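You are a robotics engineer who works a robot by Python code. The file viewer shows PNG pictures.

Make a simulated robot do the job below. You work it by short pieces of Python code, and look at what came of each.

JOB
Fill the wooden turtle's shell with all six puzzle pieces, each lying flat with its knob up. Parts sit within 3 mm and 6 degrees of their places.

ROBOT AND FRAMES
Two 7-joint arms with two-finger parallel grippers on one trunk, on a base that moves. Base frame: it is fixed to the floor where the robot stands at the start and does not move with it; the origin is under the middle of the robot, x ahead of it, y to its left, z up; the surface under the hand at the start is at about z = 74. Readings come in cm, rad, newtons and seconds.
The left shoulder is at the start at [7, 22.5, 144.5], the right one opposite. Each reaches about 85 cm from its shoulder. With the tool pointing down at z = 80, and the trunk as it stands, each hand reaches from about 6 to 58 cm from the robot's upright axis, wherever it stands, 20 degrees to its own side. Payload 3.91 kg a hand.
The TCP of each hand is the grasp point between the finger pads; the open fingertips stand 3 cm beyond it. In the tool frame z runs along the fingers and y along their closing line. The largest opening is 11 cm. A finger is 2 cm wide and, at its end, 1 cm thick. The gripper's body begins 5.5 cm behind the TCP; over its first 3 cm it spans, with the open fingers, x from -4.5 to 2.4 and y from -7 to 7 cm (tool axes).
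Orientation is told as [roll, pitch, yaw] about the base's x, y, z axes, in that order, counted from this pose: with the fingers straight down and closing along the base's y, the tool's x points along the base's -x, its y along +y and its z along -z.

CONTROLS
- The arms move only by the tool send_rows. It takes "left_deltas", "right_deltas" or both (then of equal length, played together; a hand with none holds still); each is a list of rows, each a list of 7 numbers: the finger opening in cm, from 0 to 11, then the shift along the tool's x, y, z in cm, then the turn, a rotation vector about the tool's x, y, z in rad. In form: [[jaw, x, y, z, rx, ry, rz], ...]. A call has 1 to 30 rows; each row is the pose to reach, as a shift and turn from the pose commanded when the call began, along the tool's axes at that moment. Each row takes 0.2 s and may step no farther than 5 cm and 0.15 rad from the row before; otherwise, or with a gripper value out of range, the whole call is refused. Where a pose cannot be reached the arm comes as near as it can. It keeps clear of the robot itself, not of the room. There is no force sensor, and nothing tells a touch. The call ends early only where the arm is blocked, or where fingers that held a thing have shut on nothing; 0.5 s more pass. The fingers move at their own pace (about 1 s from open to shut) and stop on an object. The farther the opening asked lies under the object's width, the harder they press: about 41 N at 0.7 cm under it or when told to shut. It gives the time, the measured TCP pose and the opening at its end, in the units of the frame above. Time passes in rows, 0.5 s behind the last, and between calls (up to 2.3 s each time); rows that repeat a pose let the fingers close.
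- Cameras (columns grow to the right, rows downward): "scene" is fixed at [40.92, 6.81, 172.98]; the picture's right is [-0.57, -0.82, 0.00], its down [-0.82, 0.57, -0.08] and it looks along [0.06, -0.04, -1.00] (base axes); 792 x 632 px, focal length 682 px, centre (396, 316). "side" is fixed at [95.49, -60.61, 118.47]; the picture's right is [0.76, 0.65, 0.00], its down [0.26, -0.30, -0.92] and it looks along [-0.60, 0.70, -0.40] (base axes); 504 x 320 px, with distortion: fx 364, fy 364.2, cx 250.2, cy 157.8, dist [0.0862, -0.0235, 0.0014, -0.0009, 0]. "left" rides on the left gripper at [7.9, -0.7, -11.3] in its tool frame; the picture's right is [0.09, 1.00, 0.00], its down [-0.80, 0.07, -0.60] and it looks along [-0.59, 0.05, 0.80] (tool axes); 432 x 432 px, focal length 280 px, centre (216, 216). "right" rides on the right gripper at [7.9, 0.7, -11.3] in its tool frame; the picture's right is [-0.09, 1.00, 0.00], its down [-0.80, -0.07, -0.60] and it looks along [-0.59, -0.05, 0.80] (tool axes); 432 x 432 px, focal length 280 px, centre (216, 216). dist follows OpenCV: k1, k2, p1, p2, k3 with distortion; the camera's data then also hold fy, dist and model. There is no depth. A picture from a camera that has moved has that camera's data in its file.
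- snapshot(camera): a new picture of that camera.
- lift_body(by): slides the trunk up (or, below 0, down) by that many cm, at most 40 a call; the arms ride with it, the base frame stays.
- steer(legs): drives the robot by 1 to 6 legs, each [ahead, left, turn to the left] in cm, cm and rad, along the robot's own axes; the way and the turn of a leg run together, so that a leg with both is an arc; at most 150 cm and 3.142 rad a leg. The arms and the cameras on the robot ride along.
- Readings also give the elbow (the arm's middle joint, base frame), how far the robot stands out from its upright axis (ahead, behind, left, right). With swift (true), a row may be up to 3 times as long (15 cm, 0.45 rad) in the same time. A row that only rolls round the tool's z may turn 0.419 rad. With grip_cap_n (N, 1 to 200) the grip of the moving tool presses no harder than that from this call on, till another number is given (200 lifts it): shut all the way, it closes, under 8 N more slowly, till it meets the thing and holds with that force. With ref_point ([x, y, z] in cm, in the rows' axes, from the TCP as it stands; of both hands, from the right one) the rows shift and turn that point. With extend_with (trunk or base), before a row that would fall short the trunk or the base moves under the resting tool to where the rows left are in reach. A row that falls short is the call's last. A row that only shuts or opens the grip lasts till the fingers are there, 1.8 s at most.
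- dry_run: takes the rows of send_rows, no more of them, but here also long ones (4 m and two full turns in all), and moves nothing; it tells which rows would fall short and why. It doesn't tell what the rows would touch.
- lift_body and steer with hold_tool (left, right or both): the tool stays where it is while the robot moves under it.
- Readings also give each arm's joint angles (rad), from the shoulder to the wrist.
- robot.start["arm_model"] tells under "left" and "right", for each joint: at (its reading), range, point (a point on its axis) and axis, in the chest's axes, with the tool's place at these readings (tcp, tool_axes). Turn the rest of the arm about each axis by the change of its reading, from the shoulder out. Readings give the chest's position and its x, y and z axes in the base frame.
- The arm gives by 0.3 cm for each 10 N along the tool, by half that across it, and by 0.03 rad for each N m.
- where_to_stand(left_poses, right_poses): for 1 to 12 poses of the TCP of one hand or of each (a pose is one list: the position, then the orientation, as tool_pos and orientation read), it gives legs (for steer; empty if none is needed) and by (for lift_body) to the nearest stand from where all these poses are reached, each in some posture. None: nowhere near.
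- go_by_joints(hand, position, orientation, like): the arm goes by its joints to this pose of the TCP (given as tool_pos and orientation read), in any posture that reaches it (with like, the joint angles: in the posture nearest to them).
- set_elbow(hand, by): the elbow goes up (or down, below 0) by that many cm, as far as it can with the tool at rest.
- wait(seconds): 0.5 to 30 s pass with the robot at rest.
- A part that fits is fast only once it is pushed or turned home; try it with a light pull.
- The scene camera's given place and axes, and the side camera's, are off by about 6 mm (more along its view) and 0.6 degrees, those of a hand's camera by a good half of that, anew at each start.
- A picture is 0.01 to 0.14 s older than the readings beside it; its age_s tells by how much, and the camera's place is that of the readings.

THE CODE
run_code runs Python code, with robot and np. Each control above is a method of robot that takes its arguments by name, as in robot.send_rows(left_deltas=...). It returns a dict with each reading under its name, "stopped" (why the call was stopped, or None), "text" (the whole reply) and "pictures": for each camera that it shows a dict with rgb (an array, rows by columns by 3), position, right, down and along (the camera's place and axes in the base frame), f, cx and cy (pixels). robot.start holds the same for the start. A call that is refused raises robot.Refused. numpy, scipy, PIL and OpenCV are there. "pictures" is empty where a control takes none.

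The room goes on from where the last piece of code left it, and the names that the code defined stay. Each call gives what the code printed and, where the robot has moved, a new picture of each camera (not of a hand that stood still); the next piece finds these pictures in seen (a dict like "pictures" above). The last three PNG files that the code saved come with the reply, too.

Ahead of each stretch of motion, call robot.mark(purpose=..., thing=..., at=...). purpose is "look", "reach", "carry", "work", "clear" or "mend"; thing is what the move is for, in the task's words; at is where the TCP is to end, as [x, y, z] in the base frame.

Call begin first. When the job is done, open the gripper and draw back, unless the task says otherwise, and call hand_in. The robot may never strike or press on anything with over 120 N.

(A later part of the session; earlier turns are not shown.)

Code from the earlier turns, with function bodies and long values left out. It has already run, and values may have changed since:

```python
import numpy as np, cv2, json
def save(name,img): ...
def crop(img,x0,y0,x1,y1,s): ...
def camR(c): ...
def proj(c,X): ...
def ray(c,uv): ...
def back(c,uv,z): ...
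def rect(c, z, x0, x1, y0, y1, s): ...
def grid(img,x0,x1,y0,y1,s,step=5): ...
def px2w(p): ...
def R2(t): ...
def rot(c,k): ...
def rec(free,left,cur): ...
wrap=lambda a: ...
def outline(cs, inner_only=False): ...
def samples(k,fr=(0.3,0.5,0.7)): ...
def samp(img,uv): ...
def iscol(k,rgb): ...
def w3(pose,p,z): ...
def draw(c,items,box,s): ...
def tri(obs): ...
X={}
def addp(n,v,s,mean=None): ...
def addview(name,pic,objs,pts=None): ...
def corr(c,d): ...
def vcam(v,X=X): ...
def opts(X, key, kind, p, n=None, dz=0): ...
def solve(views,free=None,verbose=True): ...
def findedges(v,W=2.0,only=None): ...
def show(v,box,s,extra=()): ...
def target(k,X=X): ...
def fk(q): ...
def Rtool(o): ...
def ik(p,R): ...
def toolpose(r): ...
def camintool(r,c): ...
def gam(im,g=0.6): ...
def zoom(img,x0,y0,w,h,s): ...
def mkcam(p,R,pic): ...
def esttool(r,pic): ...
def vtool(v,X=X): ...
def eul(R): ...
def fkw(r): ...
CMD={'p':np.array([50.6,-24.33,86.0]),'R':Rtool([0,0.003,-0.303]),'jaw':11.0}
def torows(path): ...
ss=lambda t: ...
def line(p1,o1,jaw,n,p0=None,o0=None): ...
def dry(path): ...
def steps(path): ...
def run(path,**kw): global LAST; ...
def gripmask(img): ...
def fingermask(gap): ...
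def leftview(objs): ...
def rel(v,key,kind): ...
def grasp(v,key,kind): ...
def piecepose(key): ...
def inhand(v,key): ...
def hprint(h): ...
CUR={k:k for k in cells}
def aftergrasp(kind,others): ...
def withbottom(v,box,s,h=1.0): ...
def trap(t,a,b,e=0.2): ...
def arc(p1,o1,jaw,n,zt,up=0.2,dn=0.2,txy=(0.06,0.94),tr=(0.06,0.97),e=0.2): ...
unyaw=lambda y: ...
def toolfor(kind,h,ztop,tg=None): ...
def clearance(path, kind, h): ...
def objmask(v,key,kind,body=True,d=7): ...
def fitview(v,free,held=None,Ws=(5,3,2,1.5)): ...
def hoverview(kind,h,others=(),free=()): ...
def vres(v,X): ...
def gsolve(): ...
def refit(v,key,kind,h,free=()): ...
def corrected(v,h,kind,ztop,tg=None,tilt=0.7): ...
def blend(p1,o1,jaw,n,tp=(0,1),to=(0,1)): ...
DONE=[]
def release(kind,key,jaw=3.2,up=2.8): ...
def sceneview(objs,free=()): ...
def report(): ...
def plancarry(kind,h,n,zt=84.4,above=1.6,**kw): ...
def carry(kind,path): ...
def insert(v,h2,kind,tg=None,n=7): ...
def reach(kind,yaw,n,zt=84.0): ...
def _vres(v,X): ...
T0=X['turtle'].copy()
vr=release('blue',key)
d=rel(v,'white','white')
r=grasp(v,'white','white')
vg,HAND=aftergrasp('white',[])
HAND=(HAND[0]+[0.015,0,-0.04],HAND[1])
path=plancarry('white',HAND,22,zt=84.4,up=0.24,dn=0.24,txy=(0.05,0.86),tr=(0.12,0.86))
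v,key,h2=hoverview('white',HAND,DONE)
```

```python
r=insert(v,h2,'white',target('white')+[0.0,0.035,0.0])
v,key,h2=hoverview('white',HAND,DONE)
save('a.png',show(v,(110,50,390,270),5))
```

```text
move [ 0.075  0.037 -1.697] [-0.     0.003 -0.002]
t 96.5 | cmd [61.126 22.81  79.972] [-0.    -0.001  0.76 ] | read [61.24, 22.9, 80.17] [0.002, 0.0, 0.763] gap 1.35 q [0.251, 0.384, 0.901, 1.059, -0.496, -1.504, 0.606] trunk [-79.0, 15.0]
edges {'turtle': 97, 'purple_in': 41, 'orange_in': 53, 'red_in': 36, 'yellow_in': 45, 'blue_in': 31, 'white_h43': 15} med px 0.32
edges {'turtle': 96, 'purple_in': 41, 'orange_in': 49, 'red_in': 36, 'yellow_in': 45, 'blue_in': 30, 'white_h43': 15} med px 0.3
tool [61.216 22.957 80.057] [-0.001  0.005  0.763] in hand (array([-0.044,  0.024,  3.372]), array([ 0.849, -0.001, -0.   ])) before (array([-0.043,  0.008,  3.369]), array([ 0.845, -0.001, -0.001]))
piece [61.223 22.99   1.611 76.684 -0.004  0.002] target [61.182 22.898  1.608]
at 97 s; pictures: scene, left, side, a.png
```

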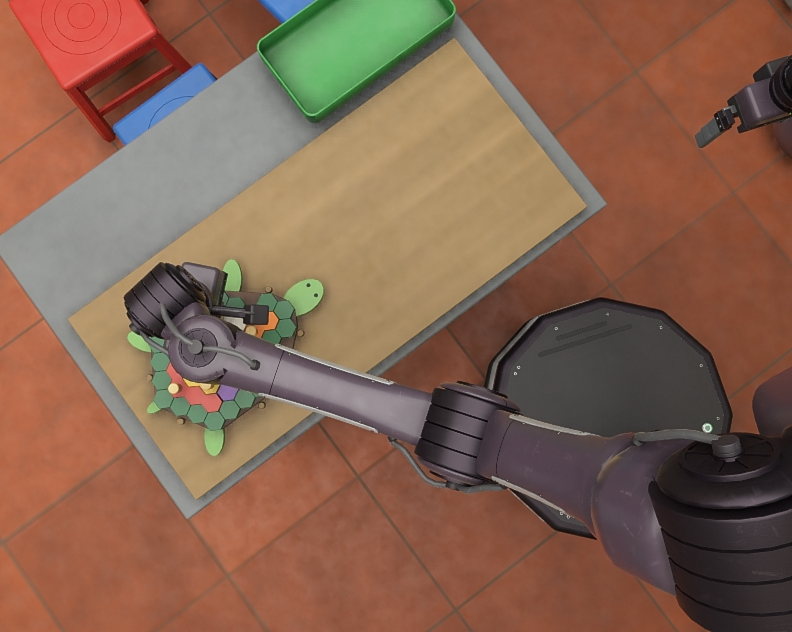

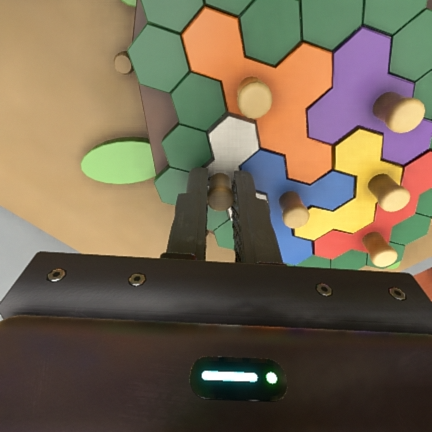

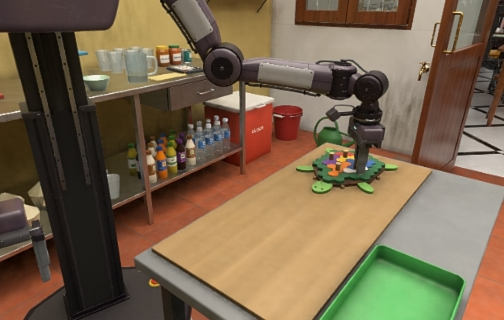

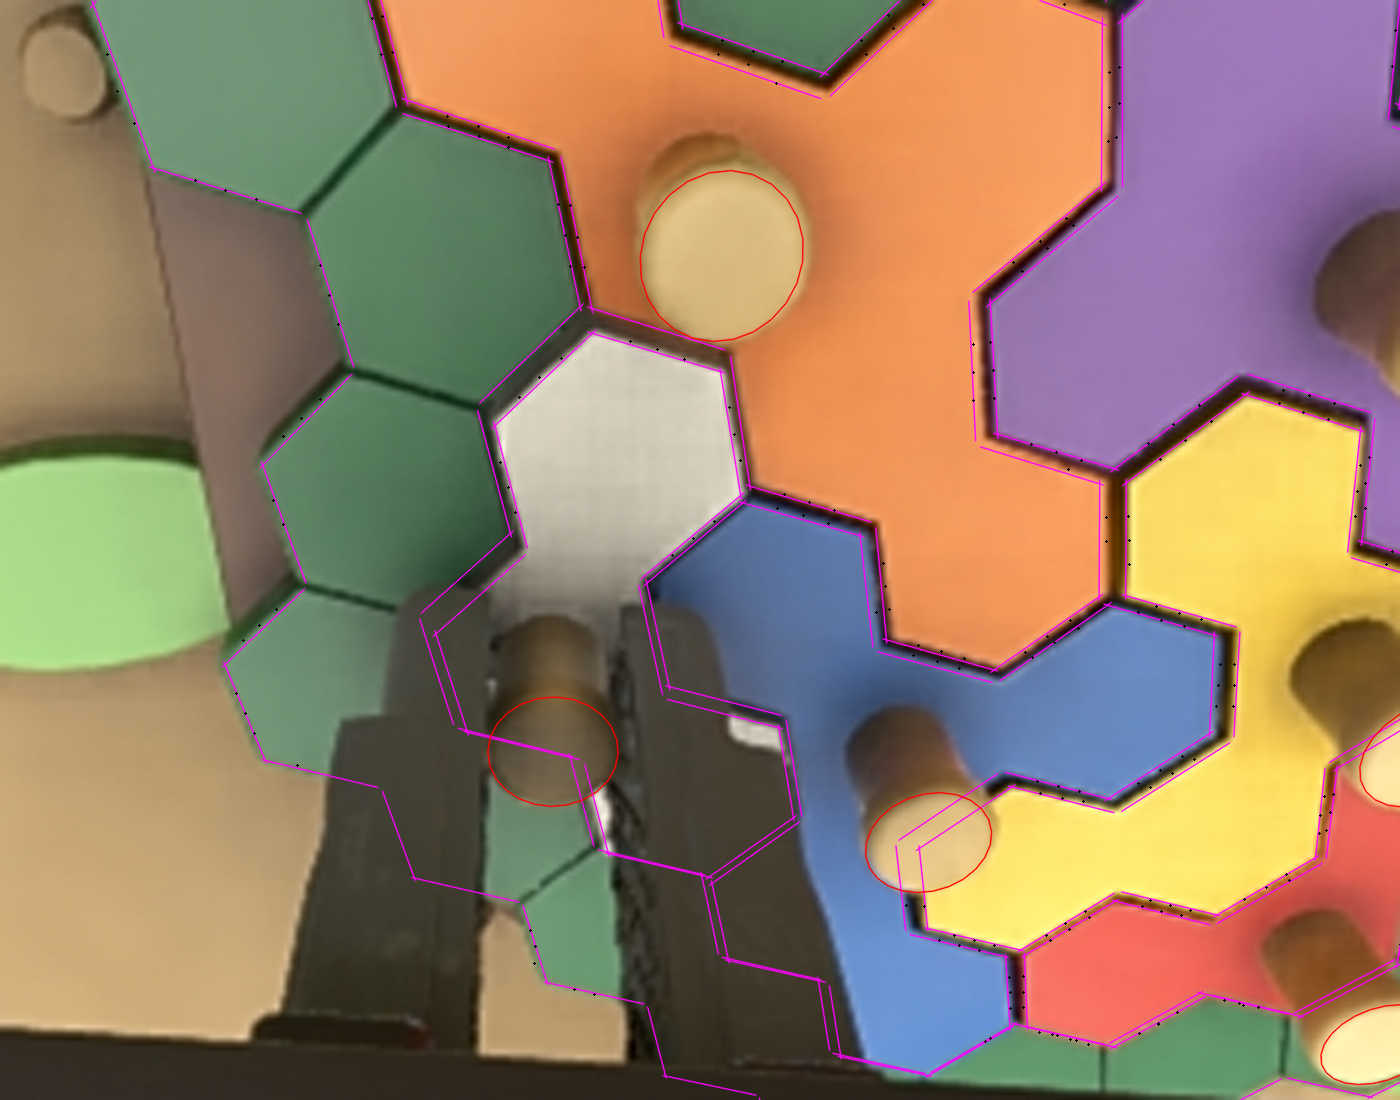

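```python
vr=release('white',key)
save('a.png',show(vr,(0,0,432,270),3))
p1=np.array([52.,0.,93.]); p0=CMD['p'].copy(); o0=eul(CMD['R']); n=11
path=[(np.array([*(p0[:2]+(p1-p0)[:2]*ss((i/n-0.08)/0.92)),p0[2]+(p1[2]-p0[2])*ss(i/n/0.6)]),Rtool(o0+np.array([0,0,0.15])*ss(i/n)),3.2 if i<3 else 11.0) for i in range(1,n+1)]
t=dry(path); print(steps(path),t,clearance(path,'white',None)); assert t.startswith('every')
robot.mark(purpose='clear',thing='wooden turtle',at=p1.tolist())
run(path)
allin={'turtle':'turtle',**{CUR[k]:k for k in DONE}}
us=sceneview(allin,['turtle']+[CUR[k] for k in DONE]); report(); print('turtle moved',X['turtle']-T0)
ud=addview('side',dict(robot.snapshot(camera='side')['pictures']['side']),allin)
save('b.png',np.hstack([crop(us['pic']['rgb'],120,250,330,460,4),show(us,(120,250,330,460),4)]))
save('c.png',np.vstack([crop(ud['pic']['rgb'],290,135,405,200,11),show(ud,(290,135,405,200),11)]))
```

```text
t 98.1 | cmd [61.126 22.81  82.772] [-0.    -0.001  0.76 ] | read [61.18, 22.91, 82.9] [0.002, 0.0, 0.763] gap 3.24 q [0.265, 0.356, 0.941, 1.157, -0.518, -1.597, 0.599] trunk [-79.0, 15.0]
edges {'turtle': 160, 'purple_in': 45, 'orange_in': 58, 'red_in': 42, 'yellow_in': 41, 'blue_in': 34, 'white_in': 30} med px 0.23
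purple off [ 0.009 -0.023  0.011]
orange off [-0.005 -0.003  0.005]
red off [-0.052  0.085  0.003]
yellow off [-0.047  0.089  0.003]
blue off [-0.023  0.031  0.   ]
white off [0.02  0.075 0.005]
(np.float64(3.888172752927107), 0.02039819684447787) every row is in reach [3.7 3.3 7.5 9.  9.  9.  9.  9.  9.  9.  9. ]
t 100.8 | cmd [52.  0. 93.] [-0.    -0.001  0.91 ] | read [52.19, 0.14, 93.0] [0.001, 0.001, 0.905] gap 11.0 q [-0.003, -0.18, 0.621, 2.086, -0.351, -1.998, 0.901] trunk [-79.0, 15.0]
edges {'turtle': 164, 'purple_in': 30, 'orange_in': 37, 'red_in': 30, 'yellow_in': 31, 'blue_in': 42, 'white_in': 25} med px 0.16
purple off cm,cm,deg [0.004 0.004 0.443]
orange off cm,cm,deg [0.    0.003 0.138]
red off cm,cm,deg [-0.014  0.067 -0.024]
yellow off cm,cm,deg [-0.029  0.086  0.328]
blue off cm,cm,deg [ 0.022 -0.005 -0.096]
white off cm,cm,deg [0.023 0.052 0.004]
turtle moved [0.003 0.018 0.001]
at 101 s; pictures: scene, left, side, a.png, b.png, c.png
```

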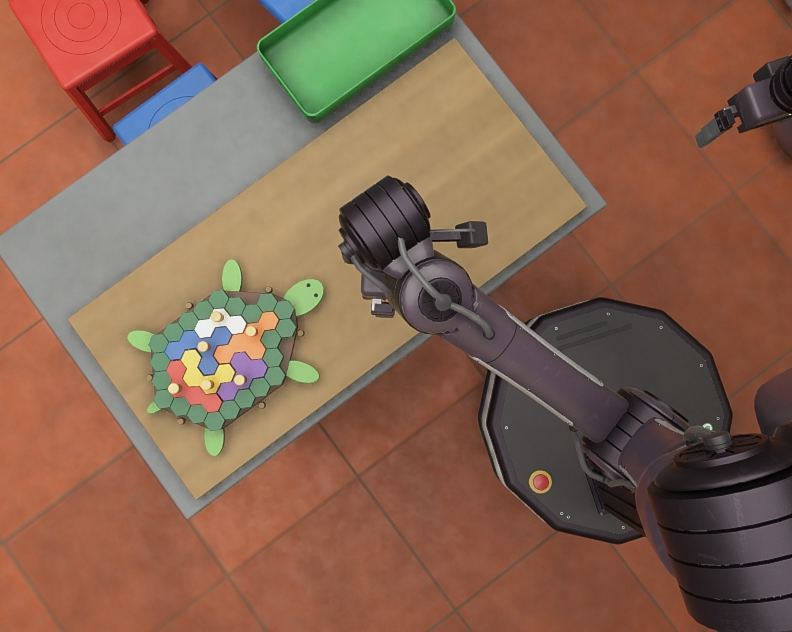

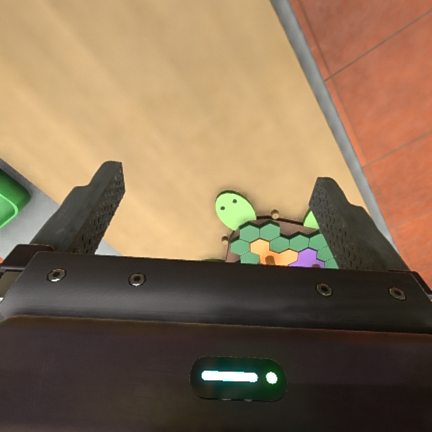

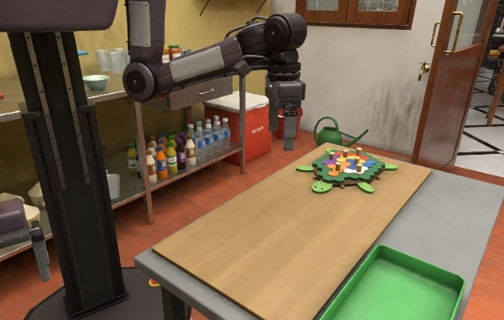

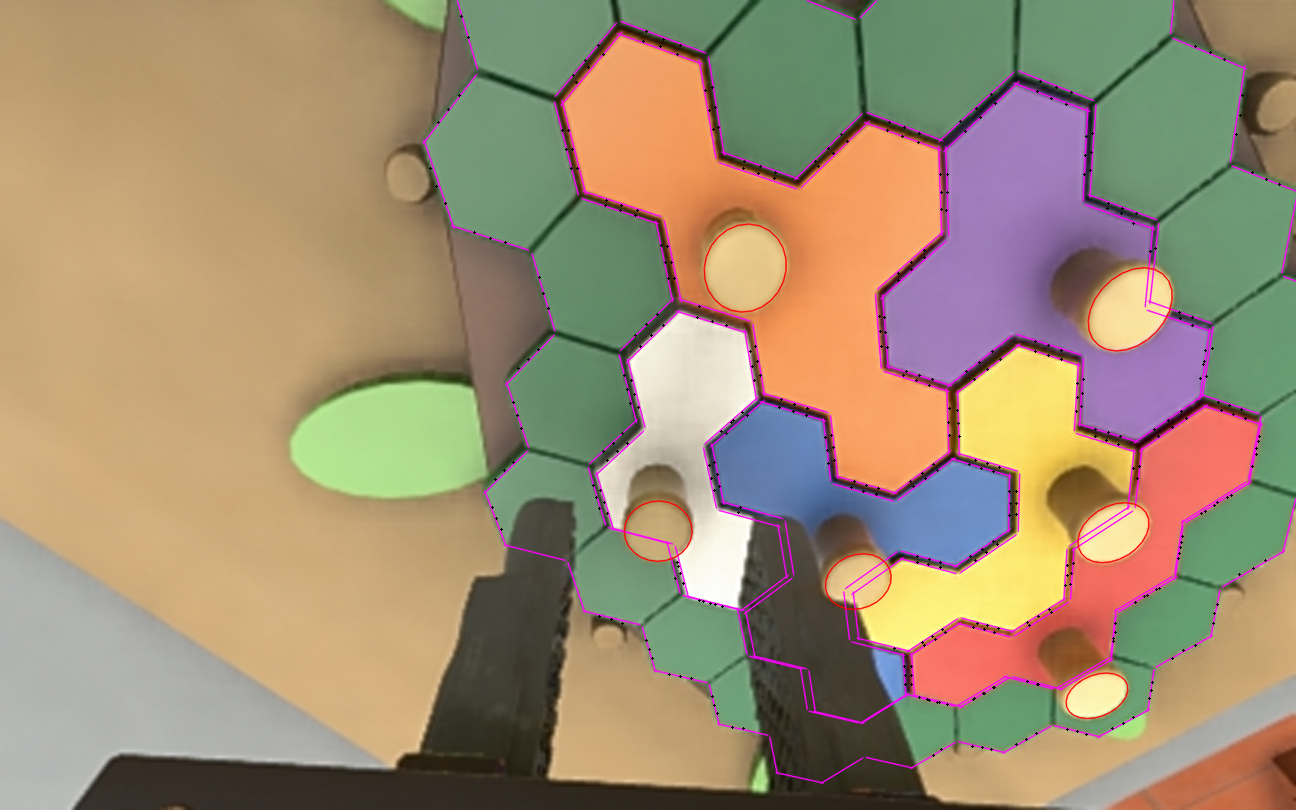

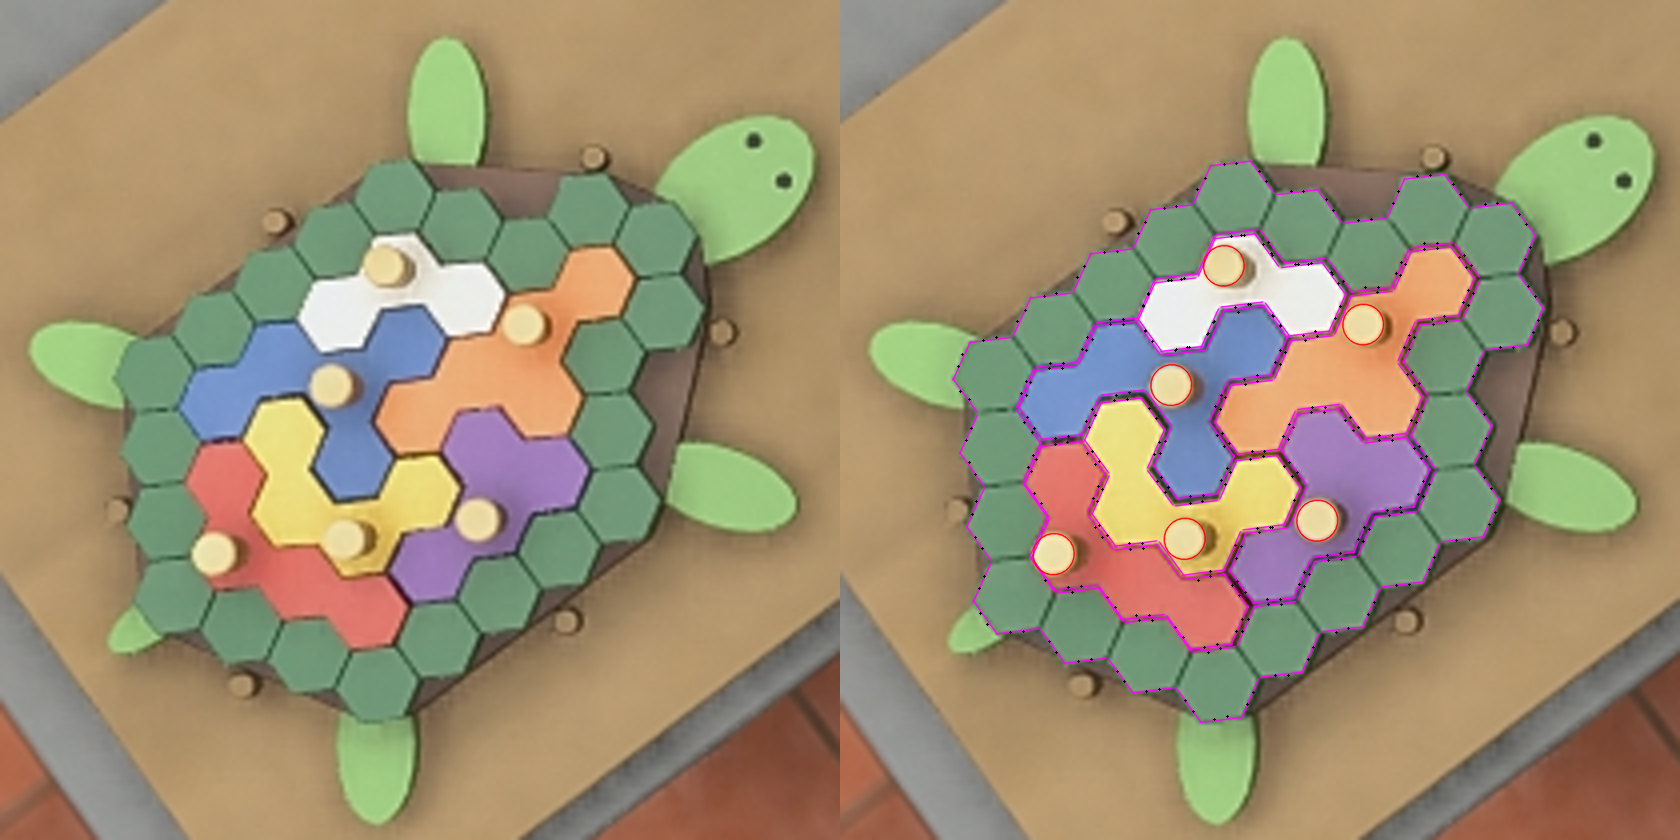

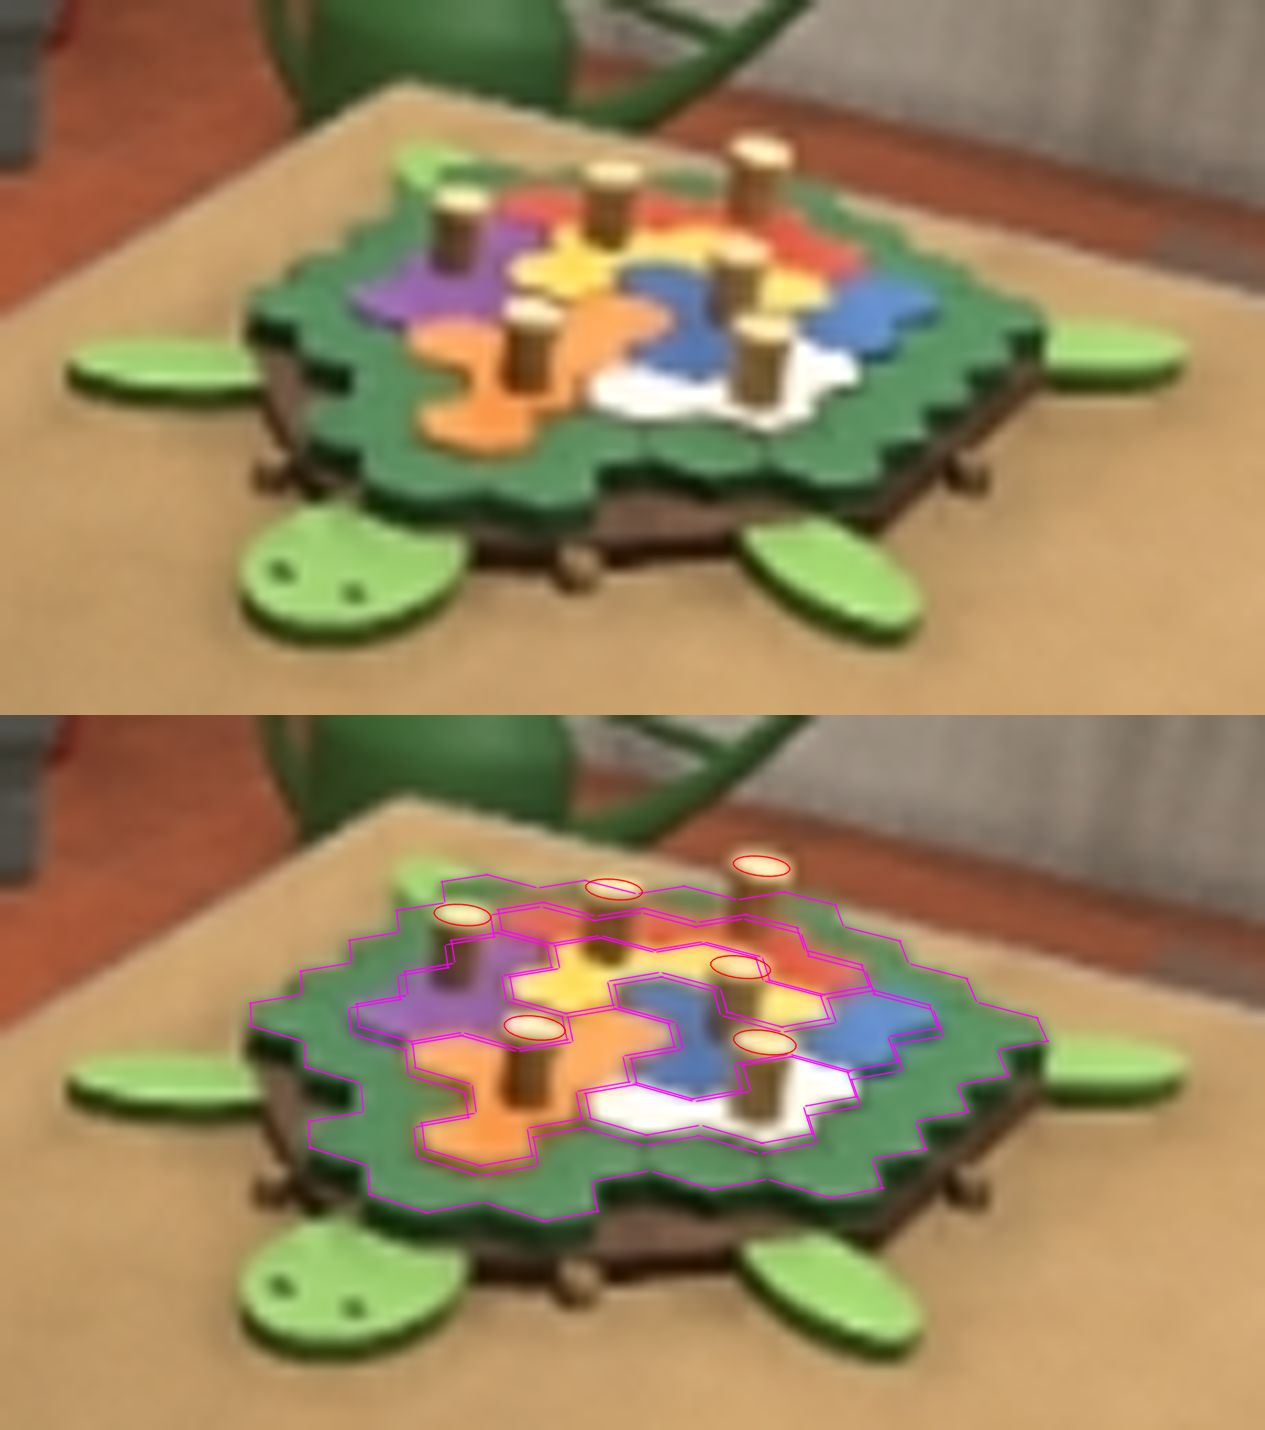

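Request:
hand_in()

```text
Handed in.
```

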